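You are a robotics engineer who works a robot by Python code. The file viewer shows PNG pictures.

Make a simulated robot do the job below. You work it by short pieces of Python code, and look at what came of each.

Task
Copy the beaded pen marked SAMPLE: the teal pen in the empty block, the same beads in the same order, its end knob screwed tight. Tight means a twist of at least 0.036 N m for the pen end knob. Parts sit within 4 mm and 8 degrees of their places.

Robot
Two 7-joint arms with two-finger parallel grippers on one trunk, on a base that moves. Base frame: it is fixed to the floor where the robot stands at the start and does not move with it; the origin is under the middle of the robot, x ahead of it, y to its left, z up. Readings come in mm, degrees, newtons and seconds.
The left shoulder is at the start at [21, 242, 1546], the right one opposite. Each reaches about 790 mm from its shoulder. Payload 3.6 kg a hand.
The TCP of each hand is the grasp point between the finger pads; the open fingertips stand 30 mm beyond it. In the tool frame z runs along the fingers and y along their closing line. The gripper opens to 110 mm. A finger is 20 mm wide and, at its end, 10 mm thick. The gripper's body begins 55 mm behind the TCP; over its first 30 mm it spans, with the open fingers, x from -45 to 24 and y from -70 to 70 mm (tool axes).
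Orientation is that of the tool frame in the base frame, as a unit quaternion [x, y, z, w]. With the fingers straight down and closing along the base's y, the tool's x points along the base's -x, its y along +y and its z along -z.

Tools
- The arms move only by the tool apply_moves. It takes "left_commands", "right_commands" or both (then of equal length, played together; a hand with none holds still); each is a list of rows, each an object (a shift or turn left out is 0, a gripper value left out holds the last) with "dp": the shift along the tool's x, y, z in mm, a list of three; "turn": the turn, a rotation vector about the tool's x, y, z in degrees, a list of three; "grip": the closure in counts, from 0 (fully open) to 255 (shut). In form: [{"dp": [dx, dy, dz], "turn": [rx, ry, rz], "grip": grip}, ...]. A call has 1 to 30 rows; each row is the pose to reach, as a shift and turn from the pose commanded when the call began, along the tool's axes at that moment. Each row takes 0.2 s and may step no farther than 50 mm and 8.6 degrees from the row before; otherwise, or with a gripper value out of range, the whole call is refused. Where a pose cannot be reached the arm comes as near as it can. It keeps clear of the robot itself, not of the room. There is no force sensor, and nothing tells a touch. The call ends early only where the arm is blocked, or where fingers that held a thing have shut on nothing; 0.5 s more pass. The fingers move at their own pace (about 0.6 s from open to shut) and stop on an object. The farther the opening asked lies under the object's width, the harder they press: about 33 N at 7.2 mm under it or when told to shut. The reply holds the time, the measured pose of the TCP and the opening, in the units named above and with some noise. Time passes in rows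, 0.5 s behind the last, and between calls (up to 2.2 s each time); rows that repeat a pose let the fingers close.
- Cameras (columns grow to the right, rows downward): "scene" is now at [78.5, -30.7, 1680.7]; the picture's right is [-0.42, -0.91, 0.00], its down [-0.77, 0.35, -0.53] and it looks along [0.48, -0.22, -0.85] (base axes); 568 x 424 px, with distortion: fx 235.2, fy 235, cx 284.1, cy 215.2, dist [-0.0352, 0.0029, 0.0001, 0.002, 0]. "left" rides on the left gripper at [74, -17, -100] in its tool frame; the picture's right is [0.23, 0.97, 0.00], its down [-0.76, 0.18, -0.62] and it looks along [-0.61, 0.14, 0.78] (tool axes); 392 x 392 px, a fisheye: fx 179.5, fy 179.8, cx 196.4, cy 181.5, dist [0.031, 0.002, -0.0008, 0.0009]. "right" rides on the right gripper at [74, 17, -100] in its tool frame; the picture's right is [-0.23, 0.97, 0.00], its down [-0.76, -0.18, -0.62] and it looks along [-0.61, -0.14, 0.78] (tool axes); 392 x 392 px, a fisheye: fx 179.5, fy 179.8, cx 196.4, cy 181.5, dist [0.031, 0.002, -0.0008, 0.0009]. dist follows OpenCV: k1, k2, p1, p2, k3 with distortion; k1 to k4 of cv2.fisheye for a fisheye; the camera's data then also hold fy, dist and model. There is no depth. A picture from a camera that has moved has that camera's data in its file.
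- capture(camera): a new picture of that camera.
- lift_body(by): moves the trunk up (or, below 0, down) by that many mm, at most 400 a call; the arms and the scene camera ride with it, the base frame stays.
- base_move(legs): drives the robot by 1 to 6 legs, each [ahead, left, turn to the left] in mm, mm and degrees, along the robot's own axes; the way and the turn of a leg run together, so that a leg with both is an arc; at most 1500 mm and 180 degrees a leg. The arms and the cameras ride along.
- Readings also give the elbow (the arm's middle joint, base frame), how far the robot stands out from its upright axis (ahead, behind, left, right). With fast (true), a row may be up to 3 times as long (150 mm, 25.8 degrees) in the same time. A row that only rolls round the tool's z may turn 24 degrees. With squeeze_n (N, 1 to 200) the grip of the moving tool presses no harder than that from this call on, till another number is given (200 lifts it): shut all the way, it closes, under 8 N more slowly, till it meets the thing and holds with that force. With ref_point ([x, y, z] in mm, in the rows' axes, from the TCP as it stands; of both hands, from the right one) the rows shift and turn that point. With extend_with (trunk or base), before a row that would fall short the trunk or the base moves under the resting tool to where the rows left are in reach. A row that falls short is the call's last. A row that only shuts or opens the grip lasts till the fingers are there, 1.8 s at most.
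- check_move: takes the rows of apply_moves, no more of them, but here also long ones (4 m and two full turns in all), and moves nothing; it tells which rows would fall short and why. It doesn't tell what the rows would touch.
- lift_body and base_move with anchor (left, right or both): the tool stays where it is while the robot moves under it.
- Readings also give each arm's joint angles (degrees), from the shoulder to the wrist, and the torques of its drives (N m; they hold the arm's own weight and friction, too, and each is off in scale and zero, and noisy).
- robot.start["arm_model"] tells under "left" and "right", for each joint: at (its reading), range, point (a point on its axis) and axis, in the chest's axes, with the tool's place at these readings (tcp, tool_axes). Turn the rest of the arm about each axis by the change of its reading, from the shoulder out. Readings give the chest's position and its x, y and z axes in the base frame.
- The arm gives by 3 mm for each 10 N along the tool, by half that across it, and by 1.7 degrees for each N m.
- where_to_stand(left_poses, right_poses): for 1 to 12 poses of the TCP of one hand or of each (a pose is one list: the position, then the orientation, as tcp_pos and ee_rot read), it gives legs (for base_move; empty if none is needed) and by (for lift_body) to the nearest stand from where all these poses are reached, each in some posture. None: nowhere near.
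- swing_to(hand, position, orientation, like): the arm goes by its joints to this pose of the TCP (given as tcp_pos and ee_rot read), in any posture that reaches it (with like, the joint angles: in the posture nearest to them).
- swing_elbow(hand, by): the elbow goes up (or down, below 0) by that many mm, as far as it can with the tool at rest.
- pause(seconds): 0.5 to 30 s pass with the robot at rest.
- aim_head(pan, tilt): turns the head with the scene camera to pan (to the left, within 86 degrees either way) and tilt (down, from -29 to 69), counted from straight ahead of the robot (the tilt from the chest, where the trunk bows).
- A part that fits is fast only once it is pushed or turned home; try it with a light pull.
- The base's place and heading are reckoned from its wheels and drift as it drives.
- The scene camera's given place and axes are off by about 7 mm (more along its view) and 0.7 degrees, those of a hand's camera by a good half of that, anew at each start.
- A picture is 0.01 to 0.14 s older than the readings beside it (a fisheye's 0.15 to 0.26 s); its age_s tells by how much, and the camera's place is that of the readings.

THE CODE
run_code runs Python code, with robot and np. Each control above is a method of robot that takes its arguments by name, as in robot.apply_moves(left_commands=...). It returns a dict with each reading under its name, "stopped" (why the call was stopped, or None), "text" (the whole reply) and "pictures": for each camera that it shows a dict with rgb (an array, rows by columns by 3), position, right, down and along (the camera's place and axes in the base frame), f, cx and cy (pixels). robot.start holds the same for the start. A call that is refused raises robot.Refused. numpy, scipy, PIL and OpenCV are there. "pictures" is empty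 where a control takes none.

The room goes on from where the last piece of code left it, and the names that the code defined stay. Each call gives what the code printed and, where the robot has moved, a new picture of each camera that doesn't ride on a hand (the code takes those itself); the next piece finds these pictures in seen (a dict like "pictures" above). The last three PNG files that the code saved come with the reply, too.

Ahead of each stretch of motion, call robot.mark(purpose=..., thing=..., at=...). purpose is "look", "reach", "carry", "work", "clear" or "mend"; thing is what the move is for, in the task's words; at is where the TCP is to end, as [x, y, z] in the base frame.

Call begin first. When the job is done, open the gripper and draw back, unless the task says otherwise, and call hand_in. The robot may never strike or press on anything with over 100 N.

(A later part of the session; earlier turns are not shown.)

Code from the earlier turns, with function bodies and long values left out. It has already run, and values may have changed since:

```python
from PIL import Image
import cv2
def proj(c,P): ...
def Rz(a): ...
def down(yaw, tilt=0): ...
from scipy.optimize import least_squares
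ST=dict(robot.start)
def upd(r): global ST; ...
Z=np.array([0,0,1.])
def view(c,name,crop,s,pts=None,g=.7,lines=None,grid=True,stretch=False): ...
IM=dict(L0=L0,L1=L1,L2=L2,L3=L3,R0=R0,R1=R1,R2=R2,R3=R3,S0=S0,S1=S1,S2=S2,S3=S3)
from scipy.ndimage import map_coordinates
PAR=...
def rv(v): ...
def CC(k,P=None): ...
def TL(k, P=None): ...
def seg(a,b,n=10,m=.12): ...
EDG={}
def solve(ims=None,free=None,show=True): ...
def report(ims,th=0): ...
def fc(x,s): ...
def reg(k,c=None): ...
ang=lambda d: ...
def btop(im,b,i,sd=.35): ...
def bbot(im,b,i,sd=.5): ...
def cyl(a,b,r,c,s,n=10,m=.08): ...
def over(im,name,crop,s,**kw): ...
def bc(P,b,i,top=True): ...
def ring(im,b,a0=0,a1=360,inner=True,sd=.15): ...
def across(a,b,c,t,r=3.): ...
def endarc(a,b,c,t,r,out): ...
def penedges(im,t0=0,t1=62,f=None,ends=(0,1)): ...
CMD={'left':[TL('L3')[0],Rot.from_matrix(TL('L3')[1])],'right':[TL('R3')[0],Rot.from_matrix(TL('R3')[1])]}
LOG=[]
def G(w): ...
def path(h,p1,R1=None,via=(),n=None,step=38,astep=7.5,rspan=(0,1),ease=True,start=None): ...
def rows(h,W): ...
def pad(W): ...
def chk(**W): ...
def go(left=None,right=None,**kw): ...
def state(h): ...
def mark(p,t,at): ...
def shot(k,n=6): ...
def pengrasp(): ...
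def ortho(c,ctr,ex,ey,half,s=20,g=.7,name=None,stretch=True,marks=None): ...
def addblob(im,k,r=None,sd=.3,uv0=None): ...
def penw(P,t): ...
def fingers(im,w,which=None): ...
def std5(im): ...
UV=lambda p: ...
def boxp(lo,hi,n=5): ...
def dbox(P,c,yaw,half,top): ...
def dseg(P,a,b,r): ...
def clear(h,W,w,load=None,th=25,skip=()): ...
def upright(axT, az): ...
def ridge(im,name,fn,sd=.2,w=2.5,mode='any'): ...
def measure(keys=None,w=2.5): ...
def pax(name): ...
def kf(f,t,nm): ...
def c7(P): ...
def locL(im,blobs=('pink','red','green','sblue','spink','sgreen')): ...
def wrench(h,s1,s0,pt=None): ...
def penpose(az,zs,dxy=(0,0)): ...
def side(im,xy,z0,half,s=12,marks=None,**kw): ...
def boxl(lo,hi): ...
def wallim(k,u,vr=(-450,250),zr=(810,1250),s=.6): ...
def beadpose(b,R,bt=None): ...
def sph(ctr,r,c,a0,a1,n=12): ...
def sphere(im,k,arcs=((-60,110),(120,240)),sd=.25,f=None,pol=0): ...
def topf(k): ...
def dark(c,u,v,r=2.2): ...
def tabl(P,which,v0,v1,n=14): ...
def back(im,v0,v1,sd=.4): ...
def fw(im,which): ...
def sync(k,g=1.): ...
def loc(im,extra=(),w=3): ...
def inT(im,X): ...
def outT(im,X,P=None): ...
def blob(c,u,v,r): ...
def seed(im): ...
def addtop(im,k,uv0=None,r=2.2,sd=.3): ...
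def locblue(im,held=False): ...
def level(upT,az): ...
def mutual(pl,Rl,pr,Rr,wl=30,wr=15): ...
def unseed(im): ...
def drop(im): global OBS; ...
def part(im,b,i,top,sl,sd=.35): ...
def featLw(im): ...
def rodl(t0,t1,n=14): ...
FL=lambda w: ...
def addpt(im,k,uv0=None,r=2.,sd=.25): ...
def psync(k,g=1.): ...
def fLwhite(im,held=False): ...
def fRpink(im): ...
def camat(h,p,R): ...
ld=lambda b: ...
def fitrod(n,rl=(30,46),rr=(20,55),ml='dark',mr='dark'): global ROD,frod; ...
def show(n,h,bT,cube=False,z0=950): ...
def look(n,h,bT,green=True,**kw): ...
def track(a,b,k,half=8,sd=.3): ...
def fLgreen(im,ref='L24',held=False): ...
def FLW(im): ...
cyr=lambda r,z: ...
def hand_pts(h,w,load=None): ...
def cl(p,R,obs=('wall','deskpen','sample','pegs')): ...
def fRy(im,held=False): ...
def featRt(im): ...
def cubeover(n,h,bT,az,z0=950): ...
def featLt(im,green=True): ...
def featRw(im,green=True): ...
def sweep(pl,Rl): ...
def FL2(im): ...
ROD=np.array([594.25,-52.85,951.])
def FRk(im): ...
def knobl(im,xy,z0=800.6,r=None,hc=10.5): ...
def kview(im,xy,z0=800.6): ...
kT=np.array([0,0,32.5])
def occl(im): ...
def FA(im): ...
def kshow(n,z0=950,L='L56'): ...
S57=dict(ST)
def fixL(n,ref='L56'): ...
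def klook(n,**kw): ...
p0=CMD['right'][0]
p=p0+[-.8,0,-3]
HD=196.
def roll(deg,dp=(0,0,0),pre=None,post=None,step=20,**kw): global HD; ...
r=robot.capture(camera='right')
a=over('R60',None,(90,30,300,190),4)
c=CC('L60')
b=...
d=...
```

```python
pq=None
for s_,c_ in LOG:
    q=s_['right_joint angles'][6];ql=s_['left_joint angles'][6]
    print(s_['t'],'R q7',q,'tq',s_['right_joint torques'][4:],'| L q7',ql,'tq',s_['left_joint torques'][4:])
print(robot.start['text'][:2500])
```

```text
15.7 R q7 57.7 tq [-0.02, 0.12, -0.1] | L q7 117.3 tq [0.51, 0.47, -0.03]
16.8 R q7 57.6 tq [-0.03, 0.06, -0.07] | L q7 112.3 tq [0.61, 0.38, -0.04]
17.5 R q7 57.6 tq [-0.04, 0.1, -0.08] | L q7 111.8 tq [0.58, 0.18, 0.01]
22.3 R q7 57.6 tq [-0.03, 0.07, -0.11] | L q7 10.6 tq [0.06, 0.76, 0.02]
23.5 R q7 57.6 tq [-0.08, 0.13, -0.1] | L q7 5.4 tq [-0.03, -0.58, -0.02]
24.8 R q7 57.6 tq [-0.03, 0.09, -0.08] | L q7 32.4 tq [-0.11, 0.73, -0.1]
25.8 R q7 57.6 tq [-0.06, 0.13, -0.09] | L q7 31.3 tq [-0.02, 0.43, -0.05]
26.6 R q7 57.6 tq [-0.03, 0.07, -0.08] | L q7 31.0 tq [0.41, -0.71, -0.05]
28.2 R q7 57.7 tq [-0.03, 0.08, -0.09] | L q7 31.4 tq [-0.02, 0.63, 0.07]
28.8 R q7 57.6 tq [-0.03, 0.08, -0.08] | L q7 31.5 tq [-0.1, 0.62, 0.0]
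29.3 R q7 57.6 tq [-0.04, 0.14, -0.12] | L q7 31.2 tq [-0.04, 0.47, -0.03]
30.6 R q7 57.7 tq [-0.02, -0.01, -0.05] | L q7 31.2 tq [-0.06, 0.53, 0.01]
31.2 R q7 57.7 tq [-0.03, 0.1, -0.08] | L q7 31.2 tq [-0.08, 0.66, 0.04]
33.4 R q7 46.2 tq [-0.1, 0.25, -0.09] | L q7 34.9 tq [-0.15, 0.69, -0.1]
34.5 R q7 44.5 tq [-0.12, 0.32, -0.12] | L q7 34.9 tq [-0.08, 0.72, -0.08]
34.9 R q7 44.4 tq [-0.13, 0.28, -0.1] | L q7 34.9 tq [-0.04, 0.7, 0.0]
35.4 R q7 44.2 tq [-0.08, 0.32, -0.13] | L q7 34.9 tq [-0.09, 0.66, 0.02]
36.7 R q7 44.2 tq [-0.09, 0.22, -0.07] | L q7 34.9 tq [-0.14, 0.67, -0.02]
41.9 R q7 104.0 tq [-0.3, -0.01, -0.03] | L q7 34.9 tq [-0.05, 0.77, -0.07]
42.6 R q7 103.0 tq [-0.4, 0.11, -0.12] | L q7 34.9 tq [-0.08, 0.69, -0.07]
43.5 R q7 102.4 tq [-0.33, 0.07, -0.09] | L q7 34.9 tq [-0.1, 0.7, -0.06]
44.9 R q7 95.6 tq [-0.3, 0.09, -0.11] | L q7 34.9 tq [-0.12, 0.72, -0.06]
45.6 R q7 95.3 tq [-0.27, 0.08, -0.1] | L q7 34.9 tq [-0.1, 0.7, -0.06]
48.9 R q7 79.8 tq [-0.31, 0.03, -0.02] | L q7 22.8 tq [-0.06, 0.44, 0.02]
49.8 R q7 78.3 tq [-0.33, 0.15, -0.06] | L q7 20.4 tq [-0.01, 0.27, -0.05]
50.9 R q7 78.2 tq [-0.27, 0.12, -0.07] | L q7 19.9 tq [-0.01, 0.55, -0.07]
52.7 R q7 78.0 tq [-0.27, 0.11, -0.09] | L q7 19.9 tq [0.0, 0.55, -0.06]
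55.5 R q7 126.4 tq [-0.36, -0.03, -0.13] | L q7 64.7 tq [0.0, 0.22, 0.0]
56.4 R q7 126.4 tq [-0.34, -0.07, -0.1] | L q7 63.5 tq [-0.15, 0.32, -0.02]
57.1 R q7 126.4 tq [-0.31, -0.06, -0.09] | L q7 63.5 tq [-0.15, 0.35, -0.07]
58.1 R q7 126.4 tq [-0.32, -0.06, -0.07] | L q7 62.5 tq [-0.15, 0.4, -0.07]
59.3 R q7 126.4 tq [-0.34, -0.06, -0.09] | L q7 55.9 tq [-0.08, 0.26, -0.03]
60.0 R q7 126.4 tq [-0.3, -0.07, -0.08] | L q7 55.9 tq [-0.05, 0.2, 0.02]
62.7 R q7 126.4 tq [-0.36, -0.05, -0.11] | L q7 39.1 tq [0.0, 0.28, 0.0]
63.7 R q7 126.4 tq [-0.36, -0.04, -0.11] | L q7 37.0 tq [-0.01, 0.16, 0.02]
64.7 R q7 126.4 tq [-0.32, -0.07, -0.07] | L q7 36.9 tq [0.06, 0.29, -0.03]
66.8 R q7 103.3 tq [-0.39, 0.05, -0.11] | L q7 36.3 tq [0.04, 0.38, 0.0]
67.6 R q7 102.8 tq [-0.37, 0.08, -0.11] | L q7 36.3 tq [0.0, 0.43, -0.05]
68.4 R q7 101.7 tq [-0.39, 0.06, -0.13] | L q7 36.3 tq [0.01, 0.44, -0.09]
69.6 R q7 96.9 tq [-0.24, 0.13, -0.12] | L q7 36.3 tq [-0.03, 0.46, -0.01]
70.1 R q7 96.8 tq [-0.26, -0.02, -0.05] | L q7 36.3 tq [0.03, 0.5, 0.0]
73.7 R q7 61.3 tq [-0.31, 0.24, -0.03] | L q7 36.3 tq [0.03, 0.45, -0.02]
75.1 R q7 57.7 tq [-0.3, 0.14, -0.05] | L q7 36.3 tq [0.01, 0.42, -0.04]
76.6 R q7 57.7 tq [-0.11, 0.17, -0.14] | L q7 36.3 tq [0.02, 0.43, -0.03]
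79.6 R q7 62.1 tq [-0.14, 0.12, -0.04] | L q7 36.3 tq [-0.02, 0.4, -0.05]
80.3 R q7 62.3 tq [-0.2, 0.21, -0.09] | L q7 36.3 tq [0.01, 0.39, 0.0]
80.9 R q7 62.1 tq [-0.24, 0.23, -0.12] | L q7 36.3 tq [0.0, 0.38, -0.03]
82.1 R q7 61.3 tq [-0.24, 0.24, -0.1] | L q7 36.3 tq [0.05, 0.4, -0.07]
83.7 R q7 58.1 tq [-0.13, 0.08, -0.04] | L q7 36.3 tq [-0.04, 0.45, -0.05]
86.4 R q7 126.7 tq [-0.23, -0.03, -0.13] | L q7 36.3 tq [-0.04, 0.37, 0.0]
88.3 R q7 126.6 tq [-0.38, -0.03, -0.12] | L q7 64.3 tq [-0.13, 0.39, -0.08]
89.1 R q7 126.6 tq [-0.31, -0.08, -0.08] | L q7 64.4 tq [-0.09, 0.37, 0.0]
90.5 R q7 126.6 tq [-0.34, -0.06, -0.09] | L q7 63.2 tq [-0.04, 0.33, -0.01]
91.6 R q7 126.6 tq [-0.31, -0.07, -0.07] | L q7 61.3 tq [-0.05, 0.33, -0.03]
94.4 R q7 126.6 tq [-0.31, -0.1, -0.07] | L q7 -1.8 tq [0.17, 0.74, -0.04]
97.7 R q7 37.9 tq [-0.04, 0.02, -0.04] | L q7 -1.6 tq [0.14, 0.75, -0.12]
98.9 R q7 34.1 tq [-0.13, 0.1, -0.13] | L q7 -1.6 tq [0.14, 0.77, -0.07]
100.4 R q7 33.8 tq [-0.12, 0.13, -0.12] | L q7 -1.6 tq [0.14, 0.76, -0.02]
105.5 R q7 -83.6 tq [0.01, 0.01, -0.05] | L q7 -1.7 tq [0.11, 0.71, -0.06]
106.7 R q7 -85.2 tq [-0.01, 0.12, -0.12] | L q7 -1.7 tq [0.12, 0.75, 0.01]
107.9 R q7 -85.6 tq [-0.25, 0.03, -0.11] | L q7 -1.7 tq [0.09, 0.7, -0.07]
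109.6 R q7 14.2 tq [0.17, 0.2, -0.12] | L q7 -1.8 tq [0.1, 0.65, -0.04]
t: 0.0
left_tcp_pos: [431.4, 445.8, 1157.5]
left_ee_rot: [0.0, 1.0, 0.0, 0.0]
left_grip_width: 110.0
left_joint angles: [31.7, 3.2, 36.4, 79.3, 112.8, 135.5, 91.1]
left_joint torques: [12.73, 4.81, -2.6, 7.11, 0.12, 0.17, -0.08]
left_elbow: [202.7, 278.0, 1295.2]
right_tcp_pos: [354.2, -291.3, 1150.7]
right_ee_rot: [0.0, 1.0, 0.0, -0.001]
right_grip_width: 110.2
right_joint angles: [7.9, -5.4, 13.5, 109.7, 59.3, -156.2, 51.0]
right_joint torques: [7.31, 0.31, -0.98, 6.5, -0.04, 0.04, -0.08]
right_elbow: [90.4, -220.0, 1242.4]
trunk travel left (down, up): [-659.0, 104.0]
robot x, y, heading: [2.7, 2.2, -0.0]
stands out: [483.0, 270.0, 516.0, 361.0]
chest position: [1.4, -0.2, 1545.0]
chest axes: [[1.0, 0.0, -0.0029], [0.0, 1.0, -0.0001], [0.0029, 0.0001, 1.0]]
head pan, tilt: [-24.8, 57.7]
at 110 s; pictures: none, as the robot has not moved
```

```python
roll(148,(0,0,-.3),squeeze_n=12)
print(wrench('right',ST,S57,kT))
S61=dict(ST)
def lview(n,ref=58):
    shot(f'L{n}',8);fixL(n);shot(f'R{n}',8)
    a=side(f'L{n}',ROD[:2],945,(18,25),s=14)
    A_,B_=IM[f'L{n}']['rgbf'],IM[f'L{ref}']['rgbf'];d=(A_/A_[20:120,90:200].mean()-B_/B_[20:120,90:200].mean())[30:170,90:200]
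    d=cv2.resize(np.clip(128+d*300,0,255).astype(np.uint8),None,fx=5,fy=5)
    c=view(CC(f'R{n}'),None,(170,90,230,190),7,stretch=True)
    Image.fromarray(np.hstack([a,d,c])).save('a.png')
lview(61)
```

```text
8 every row is in reach
t 111.6 right cmd [593.   -52.65 978.7 ] err [ 0.9   1.15 -0.5 ] [-0.15 -0.05 -0.21] w 12.4 
  q [56.7, -17.8, -66.1, 67.7, 89.3, -130.5, 162.7] tq [9.66, -5.39, 2.84, 3.51, 0.08, 0.01, -0.02] elbow [448.5, -296.4, 1122.1] chest [211.3, -141.5, 1288.7]
heading -52.0 stopped None
(array([0.97, 0.88, 5.42]), array([-0.19, -0.39, -0.1 , -0.04, -0.01, -0.02,  0.1 ]))
L61 cam-derived err [ 2.82 -1.42  3.04] [ 0.31 -0.06  0.06]
left picture shift [ 0.15 -0.22]
R61 cam-derived err [0.25 1.86 0.86] [-0.11 -0.06 -0.14]
at 112 s; pictures: scene, a.png
```

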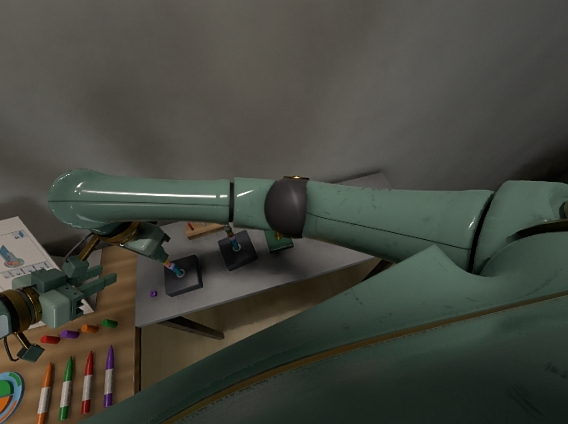

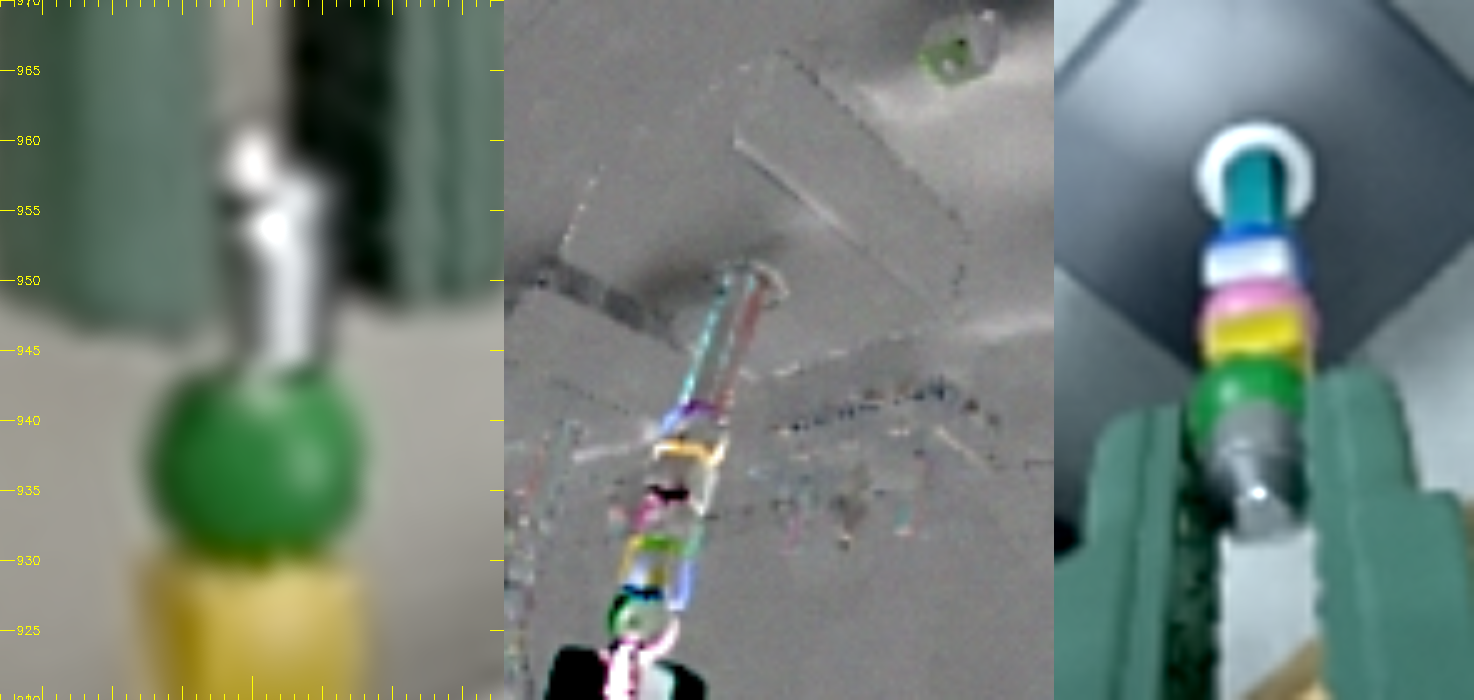

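```python
r=robot.check_move(right_commands=[{'dp':[0,0,0]}]);print(list(r))
A=[side(im,ROD[:2],918,(11,48),s=11) for im in ('L56','L58','L60','L61')]+[side('L61',[579.2,-207],918,(11,48),s=11),side('L56',[579.2,-207],918,(11,48),s=11)]
Image.fromarray(np.hstack(A)).save('a.png')
# colour profiles along the pen axis -> boundaries
def prof(im,xy):
    c=CC(im);d=np.r_[xy,0]-np.r_[c['position'][:2],0];d/=np.linalg.norm(d);ex=np.cross(d,Z);zs=np.arange(825,970,.1);o=0
    for x in np.linspace(-3,3,7):
        q=proj(c,np.c_[np.tile(np.array(xy)+x*ex[:2],(len(zs),1)),zs]);o=o+np.stack([map_coordinates(c['rgbf'][...,j],[q[:,1],q[:,0]],order=3) for j in range(3)],1)/7
    return zs,o/o.sum(1)[:,None]
def bounds(im,xy):
    zs,o=prof(im,xy);out=[]
    for z in (831,877,889,903,917,930.5,944):
        i=int((z-825)*10);a,b=o[i-45:i-30].mean(0),o[i+30:i+45].mean(0);t=(o[i-30:i+30]-a)@(b-a)/((b-a)@(b-a));out.append(zs[i+30]-np.clip(t,0,1).sum()*.1)
    return np.array(out)
for im in ('L52','L56','L57','L58','L60','L61'):print(im,bounds(im,ROD[:2]),bounds(im,[579.2,-207]))
```

```text
['stopped', 'text', 'every row is in reach', 'pictures']
L52 [831.65 877.25 888.87 903.29 916.59 931.06 943.08] [832.88 878.39 889.81 904.74 918.31 932.06 942.89]
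L56 [831.67 877.51 889.01 903.55 916.65 930.9  942.68] [833.14 878.26 889.65 904.51 917.82 931.8  942.86]
L57 [831.61 877.39 888.98 903.52 916.64 930.85 942.81] [832.95 878.38 889.71 904.31 917.79 931.78 942.81]
L58 [831.58 877.66 889.34 903.92 917.05 931.52 942.78] [832.98 878.38 889.7  904.29 917.77 931.78 942.74]
L60 [831.65 877.35 889.01 903.83 916.94 931.36 942.99] [833.21 878.34 889.9  904.35 917.92 931.73 942.93]
L61 [831.44 876.47 888.46 902.92 916.27 930.5  942.34] [833.   878.42 889.61 904.1  917.81 931.75 942.73]
at 112 s; pictures: scene, a.png
```

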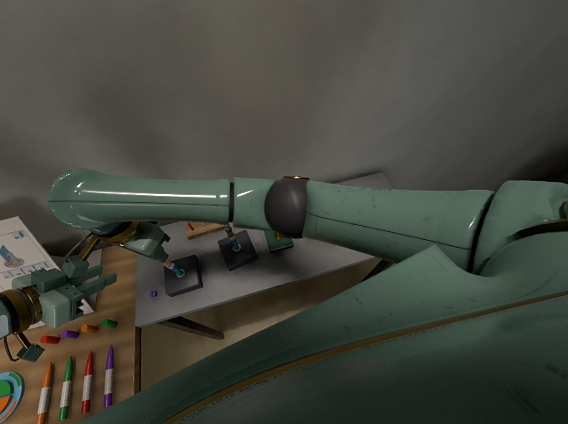

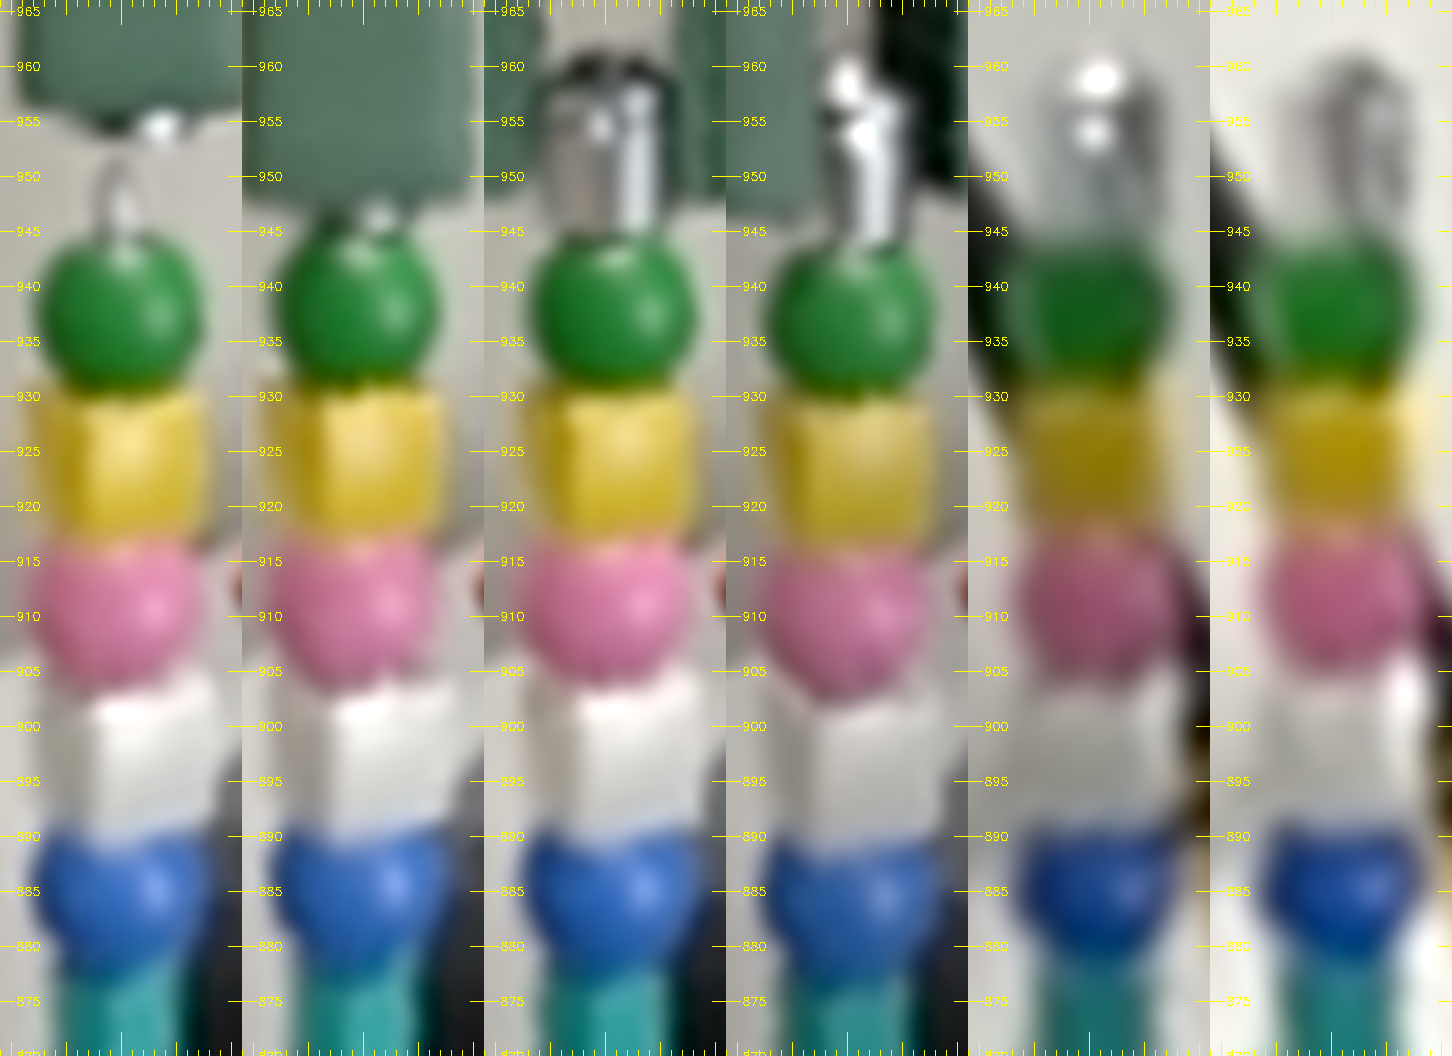

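```python
for i in range(2):
    upd(robot.pause(seconds=.5));print(ST['t'],ST['right_joint torques'],ST['right_joint angles'],ST['right_grip_width'],wrench('right',ST,S57,kT)[0])
lview(62)
def kc(im):
    return view(CC(im),None,(183,138,217,172),11,stretch=True)
Image.fromarray(np.hstack([kc(i) for i in ('R55','R58','R60','R62')])).save('b.png')
```

```text
112.1 [9.44, -5.41, 2.65, 3.75, -0.02, 0.11, -0.08] [56.7, -17.9, -66.0, 67.5, 89.2, -130.4, 162.9] 12.4 [ 0.04 -0.05  6.45]
112.6 [9.29, -5.36, 2.66, 3.71, 0.01, 0.09, -0.07] [56.7, -17.9, -66.0, 67.5, 89.2, -130.4, 162.9] 12.4 [0.31 0.15 6.53]
L62 cam-derived err [ 2.71 -1.53  3.05] [ 0.3  -0.06  0.06]
left picture shift [ 0.26 -0.18]
R62 cam-derived err [-0.16  1.82  2.43] [-0.21 -0.12 -0.25]
at 113 s; pictures: scene, a.png, b.png
```

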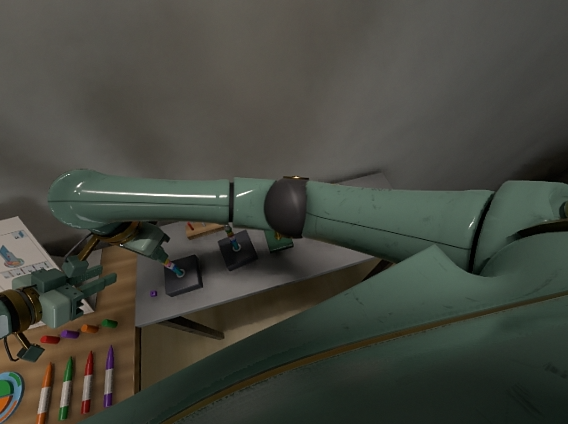

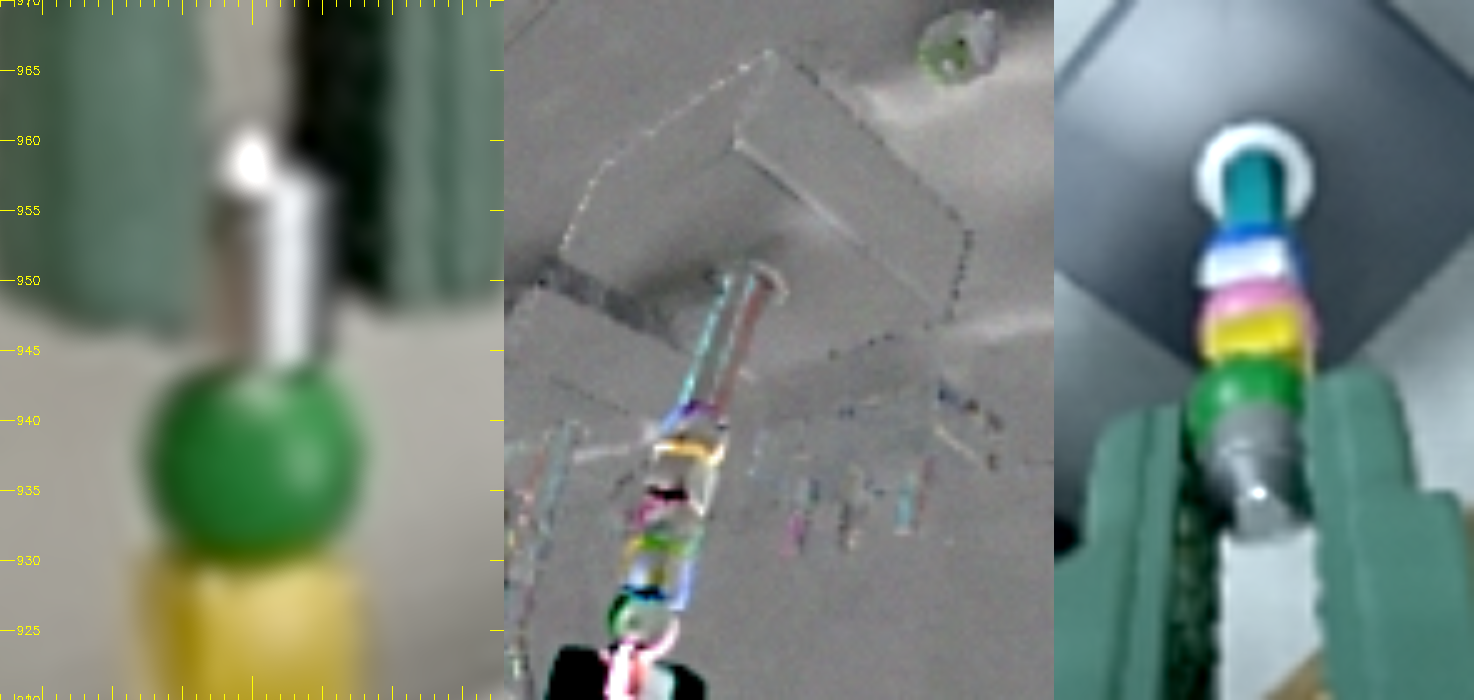

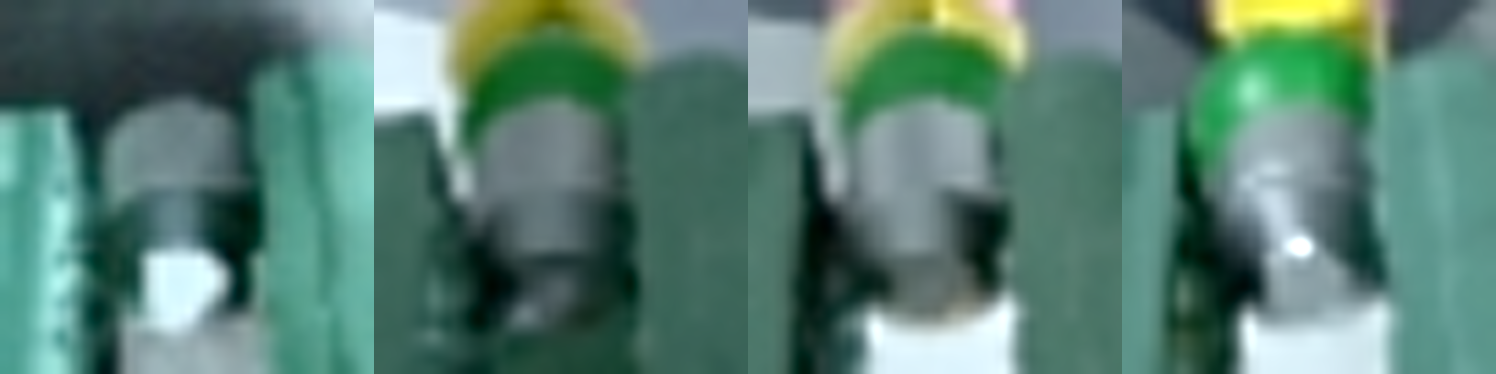

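```python
roll(-312,(.5,0,.4),pre=[((0,0,0),G(24))],step=22.5)
S63=dict(ST)
lview(63)
```

```text
15 every row is in reach
t 116.1 right cmd [593.5  -52.65 979.1 ] err [ 1.3   0.75 -0.7 ] [-0.07  0.09  0.34] w 24.5 
  q [58.2, -17.3, -68.0, 67.2, 90.3, -128.2, -150.2] tq [11.98, -6.99, 4.14, 4.88, -0.08, 0.14, -0.09] elbow [452.9, -299.8, 1128.7] chest [211.6, -141.5, 1289.2]
heading 260.0 stopped None
L63 cam-derived err [ 3.11 -1.53  2.92] [ 0.3  -0.04  0.06]
left picture shift [ 0.02 -0.02]
R63 cam-derived err [1.24 1.16 1.19] [-0.07  0.01  0.23]
at 116 s; pictures: scene, a.png
```

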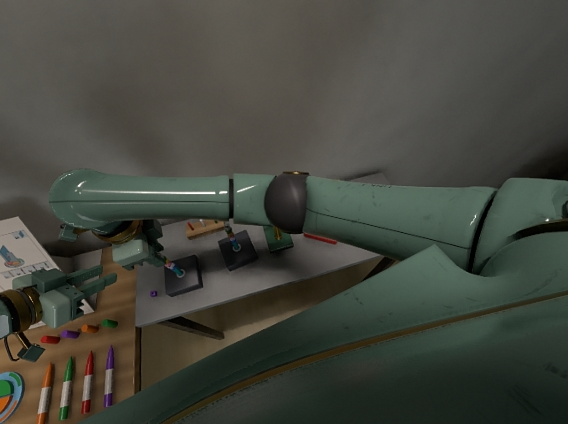

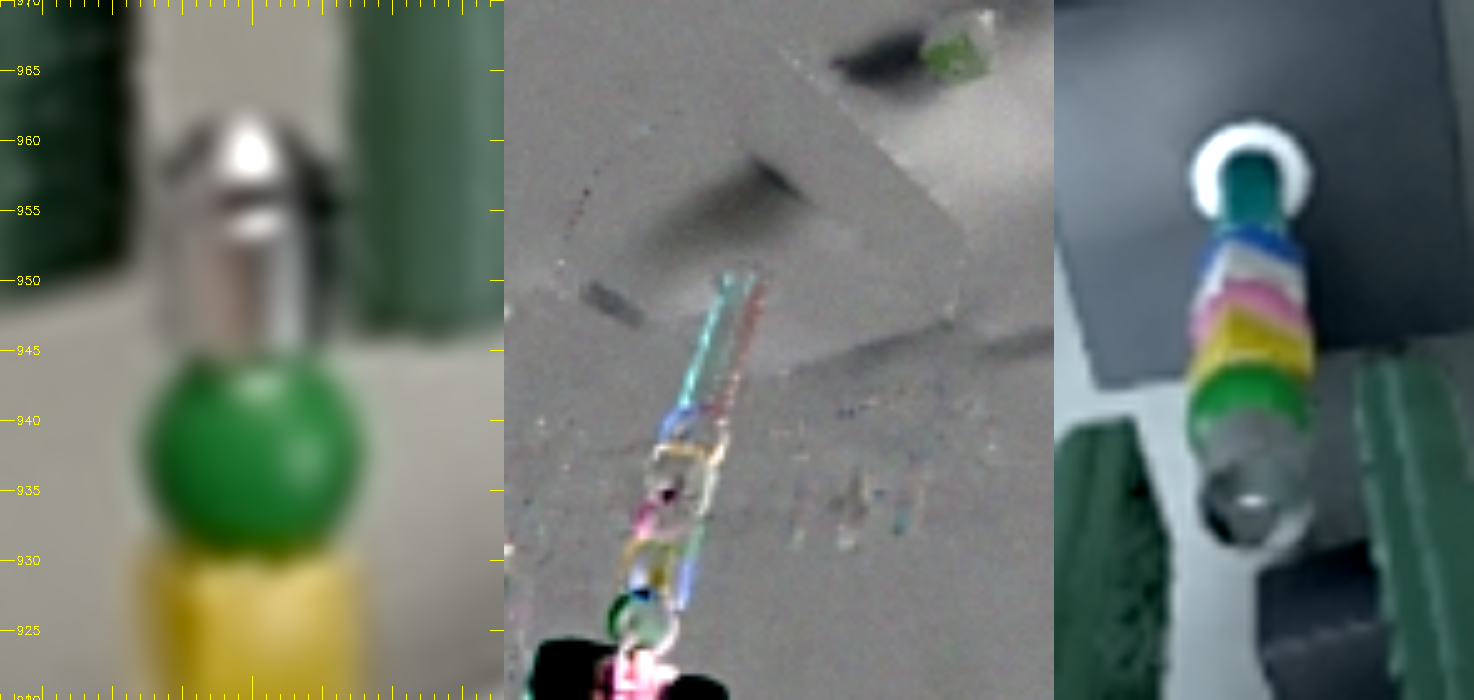

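```python
def rloc(n,lag):
    im=f'R{n}';c=IM[im]
    if not c.get('lagged'):
        p,_=TL(im);Q=Rz(lag).as_matrix();c['position']=p+Q@(c['position']-p);c['Ro']=Q@c['Ro'];c['lagged']=1
    FA(im)
    for k in [k for k in EDG if k[0]==im and k[1][2]=='b']:EDG.pop(k)
    loc(im,w=2.5);print('TCP - rod',TL(im)[0]-ROD)
rloc(63,-3.5);B=kshow(63)
print(bounds('L63',ROD[:2]))
```

```text
R63 purple blob off [-1.09  0.1 ]
cost 3.3
nR63 [ 1.02 -1.24 -1.85 -0.03 -0.05 -0.01] +- [0.64 0.61 0.79 0.13 0.14 0.09]
R63 vis-cmd [ 2.35 -0.13 -0.66] [-0.1  -0.04 -3.28]
TCP - rod [ 1.6   0.07 27.44]
knob bottom [595.86 -52.84 945.94] minus rod top [ 1.61  0.01 -5.06]
[831.63 877.17 888.88 903.53 916.85 931.04 943.12]
at 116 s; pictures: a.png
```

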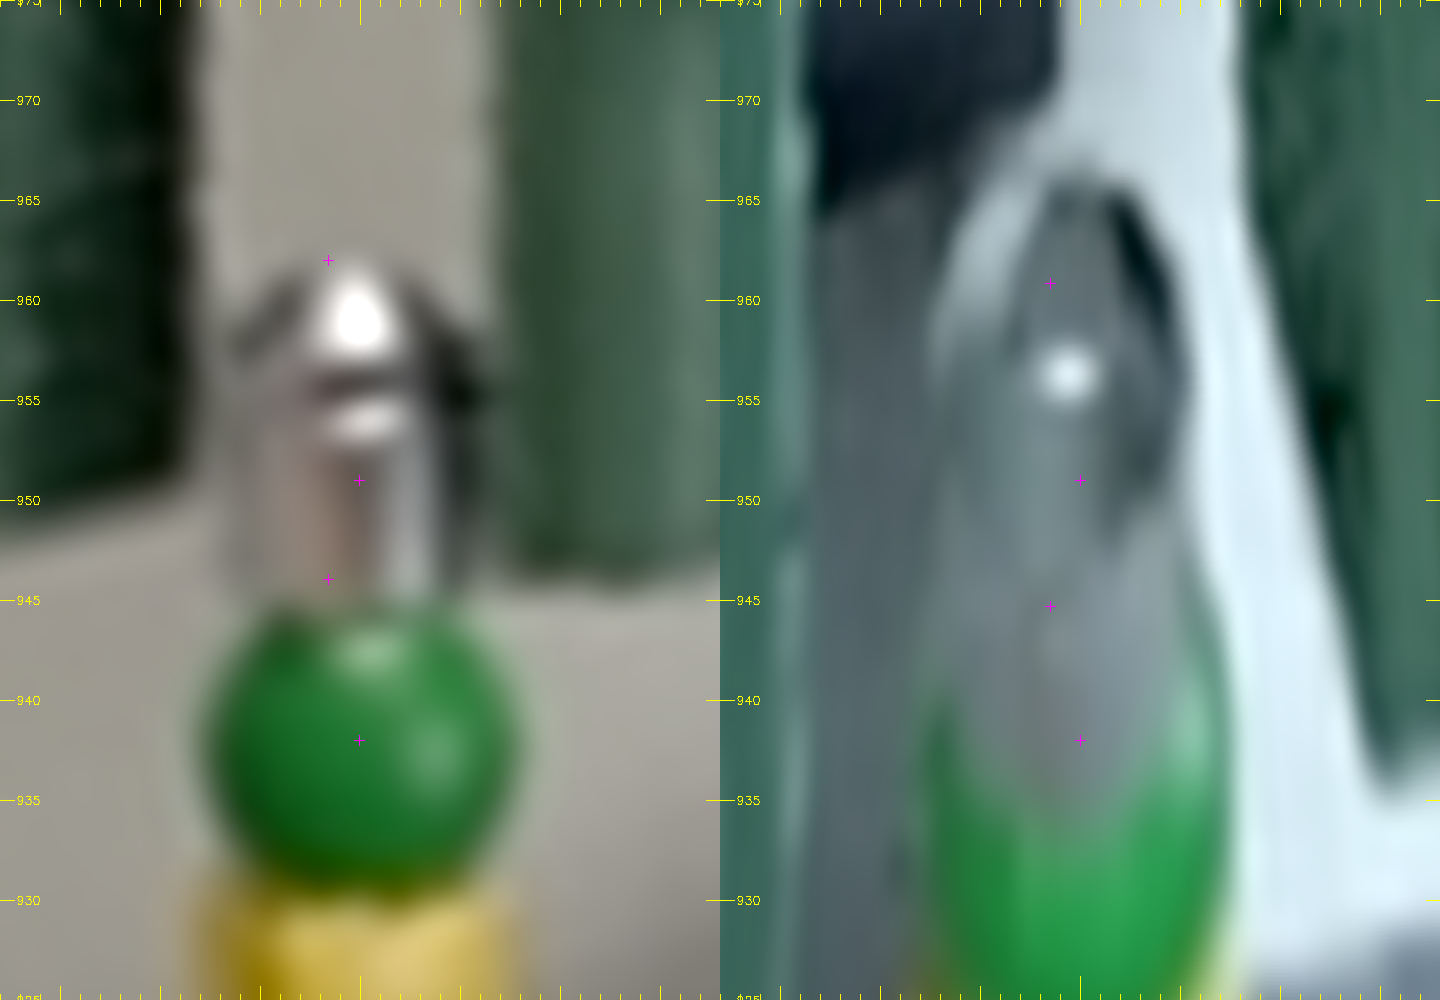

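```python
roll(156,(-.7,0,-.2),pre=[((0,0,0),255)],squeeze_n=12)
print(wrench('right',ST,S63,kT))
lview(64);print(bounds('L64',ROD[:2]))
```

```text
9 every row is in reach
t 119.2 right cmd [592.8  -52.65 978.9 ] err [-0.2  -0.15 -0.3 ] [ 0.2  -0.3  -0.28] w 12.1 
  q [57.6, -17.1, -67.7, 68.1, 90.0, -128.7, 6.7] tq [10.72, -5.72, 3.51, 5.07, 0.05, -0.06, -0.08] elbow [448.8, -300.8, 1124.9] chest [213.1, -141.2, 1289.6]
heading 104.0 stopped None
(array([1.55, 1.73, 1.72]), array([-0.22,  0.34, -0.02,  0.76, -0.01,  0.01,  0.01]))
L64 cam-derived err [ 3.11 -1.43  2.83] [ 0.29 -0.03  0.06]
left picture shift [ 0.18 -0.04]
R64 cam-derived err [-1.32  3.15  0.71] [ 0.23 -0.26 -0.2 ]
[831.64 877.16 888.93 903.53 916.93 931.35 942.98]
at 119 s; pictures: scene, a.png
```

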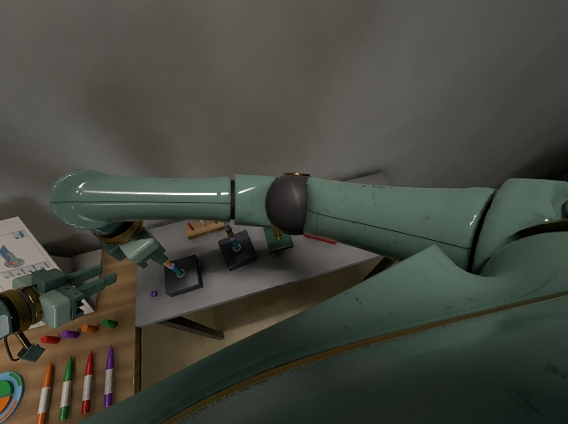

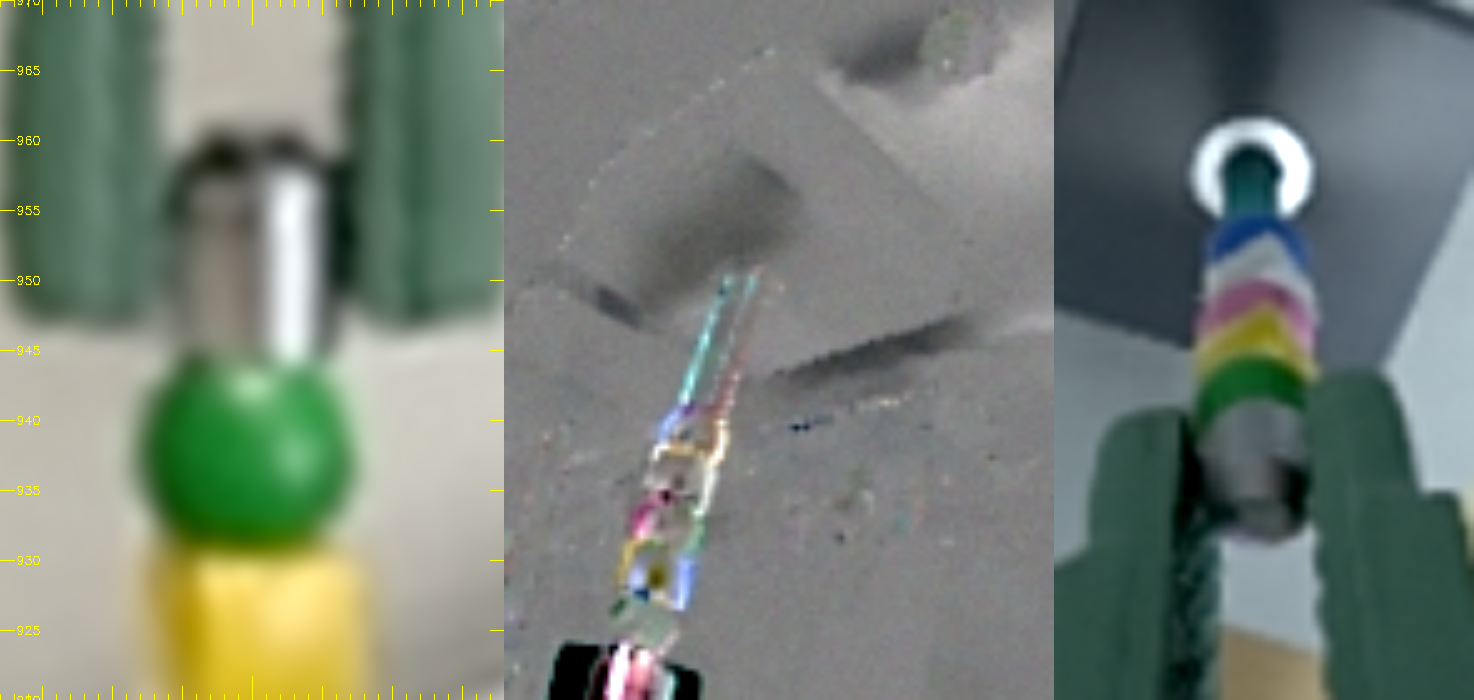

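```python
roll(156,(.2,0,0))
print(wrench('right',ST,S63,kT))
lview(65);print(bounds('L65',ROD[:2]))
```

```text
8 every row is in reach
t 121.3 right cmd [593.   -52.65 978.9 ] err [ 1.8  -0.15 -0.4 ] [-0.15 -0.05 -0.21] w 12.1 
  q [57.0, -18.0, -66.3, 67.0, 89.1, -129.8, 162.1] tq [11.17, -6.98, 3.47, 4.58, -0.1, 0.11, -0.02] elbow [448.0, -296.5, 1124.4] chest [212.9, -141.4, 1289.4]
heading -52.0 stopped None
(array([0.02, 0.05, 1.81]), array([-0.18, -0.43, -0.33,  0.1 , -0.02, -0.02,  0.07]))
L65 cam-derived err [ 3.01 -1.43  3.03] [ 0.31 -0.05  0.06]
left picture shift [ 0.02 -0.09]
R65 cam-derived err [ 1.4   2.72 -0.16] [-0.11 -0.01 -0.03]
[831.67 876.66 888.61 903.14 916.51 930.6  942.62]
at 121 s; pictures: scene, a.png
```

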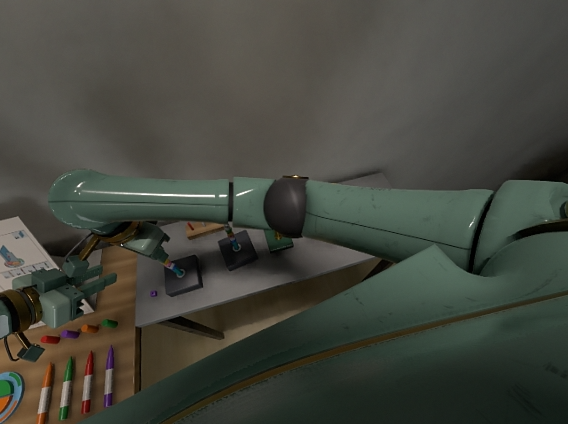

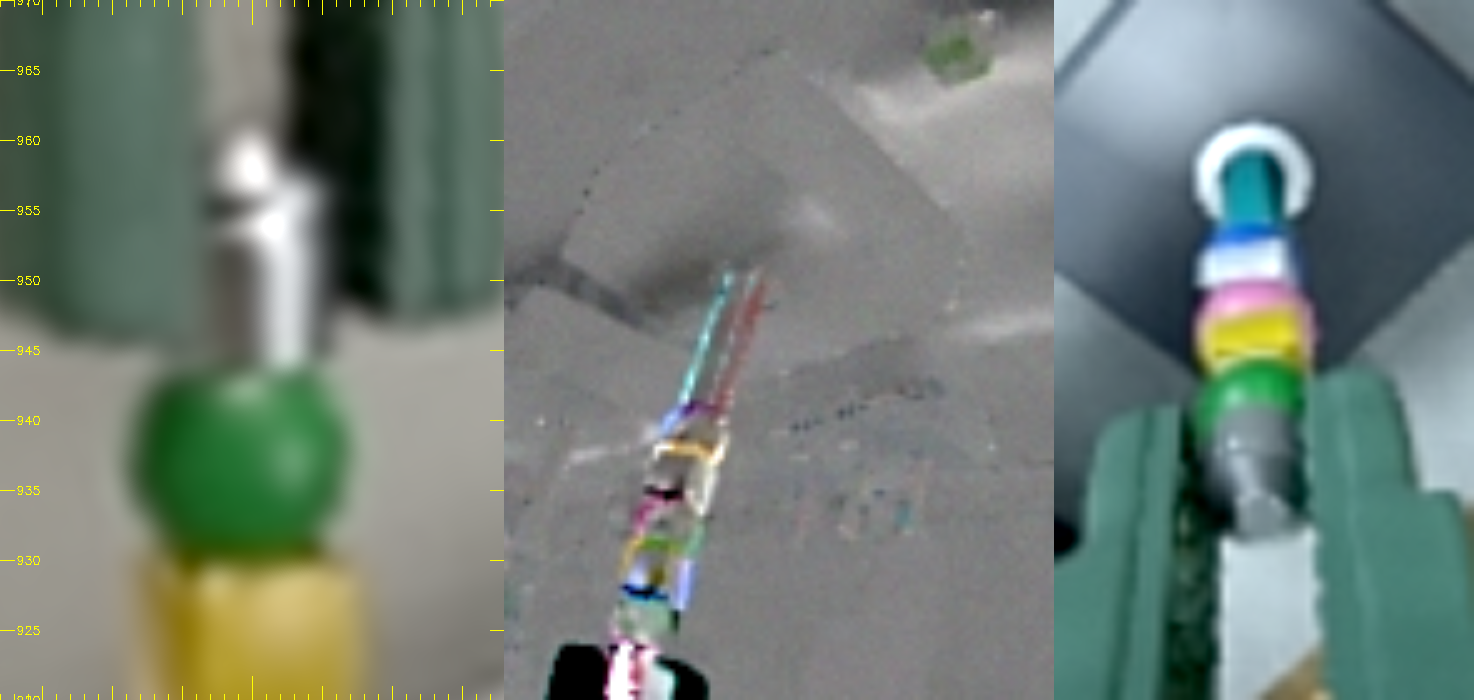

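```python
def sidef(im,zr,xr=(-8,8),dx=0,dz=0,xy=None):
    xy=ROD[:2] if xy is None else np.array(xy)
    c=CC(im);d=np.r_[xy,0]-np.r_[c['position'][:2],0];d/=np.linalg.norm(d);ex=np.cross(d,Z)
    X,Zz=np.meshgrid(np.arange(*xr,.4)+dx,np.arange(*zr,.4)+dz);q=proj(c,np.r_[xy,0]+X.ravel()[:,None]*ex+Zz.ravel()[:,None]*Z)
    return np.stack([map_coordinates(np.sqrt(np.maximum(c['rgbf'][...,j],0)),[q[:,1],q[:,0]],order=3) for j in range(3)],1)
def reg2(a,b,zr,xr=(-8,8)):
    nz=lambda v:((v-v.mean(0))/np.linalg.norm(v-v.mean(0))).ravel()
    T=nz(sidef(a,zr,xr));r=least_squares(lambda d:nz(sidef(b,zr,xr,*d))-T,[0.01,0.01],diff_step=None,x_scale=1.);return np.r_[r.x,1-r.cost].round(2)
for a,b,xr in (('L61','L65',(-3,6)),('L60','L64',(-4,5))):
    print(a,b,'knob top',reg2(a,b,(952,964),xr),'yellow/pink',reg2(a,b,(908,925)),'blue',reg2(a,b,(873,905)),'green/yellow',reg2(a,b,(925,937)),'knob/green',reg2(a,b,(939,947),(-3,4)))
A=[side(im,ROD[:2],945,(9,20),s=20) for im in ('L61','L65','L60','L64')]
Image.fromarray(np.hstack(A)).save('a.png')
Image.fromarray(np.hstack([view(CC(i),None,(186,105,214,172),13,stretch=True) for i in ('R61','R65','R60','R64')])).save('b.png')
```

```text
L61 L65 knob top [-0.26 -0.16  0.99] yellow/pink [0.1  0.33 0.99] blue [0.07 0.27 0.99] green/yellow [-0.71  0.02  0.97] knob/green [-0.51 -0.52  0.93]
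L60 L64 knob top [ 0.01 -0.52  0.85] yellow/pink [ 0.02 -0.03  0.99] blue [ 0.01 -0.35  0.99] green/yellow [-0.83  0.1   0.98] knob/green [-0.75 -0.13  0.93]
at 121 s; pictures: a.png, b.png
```

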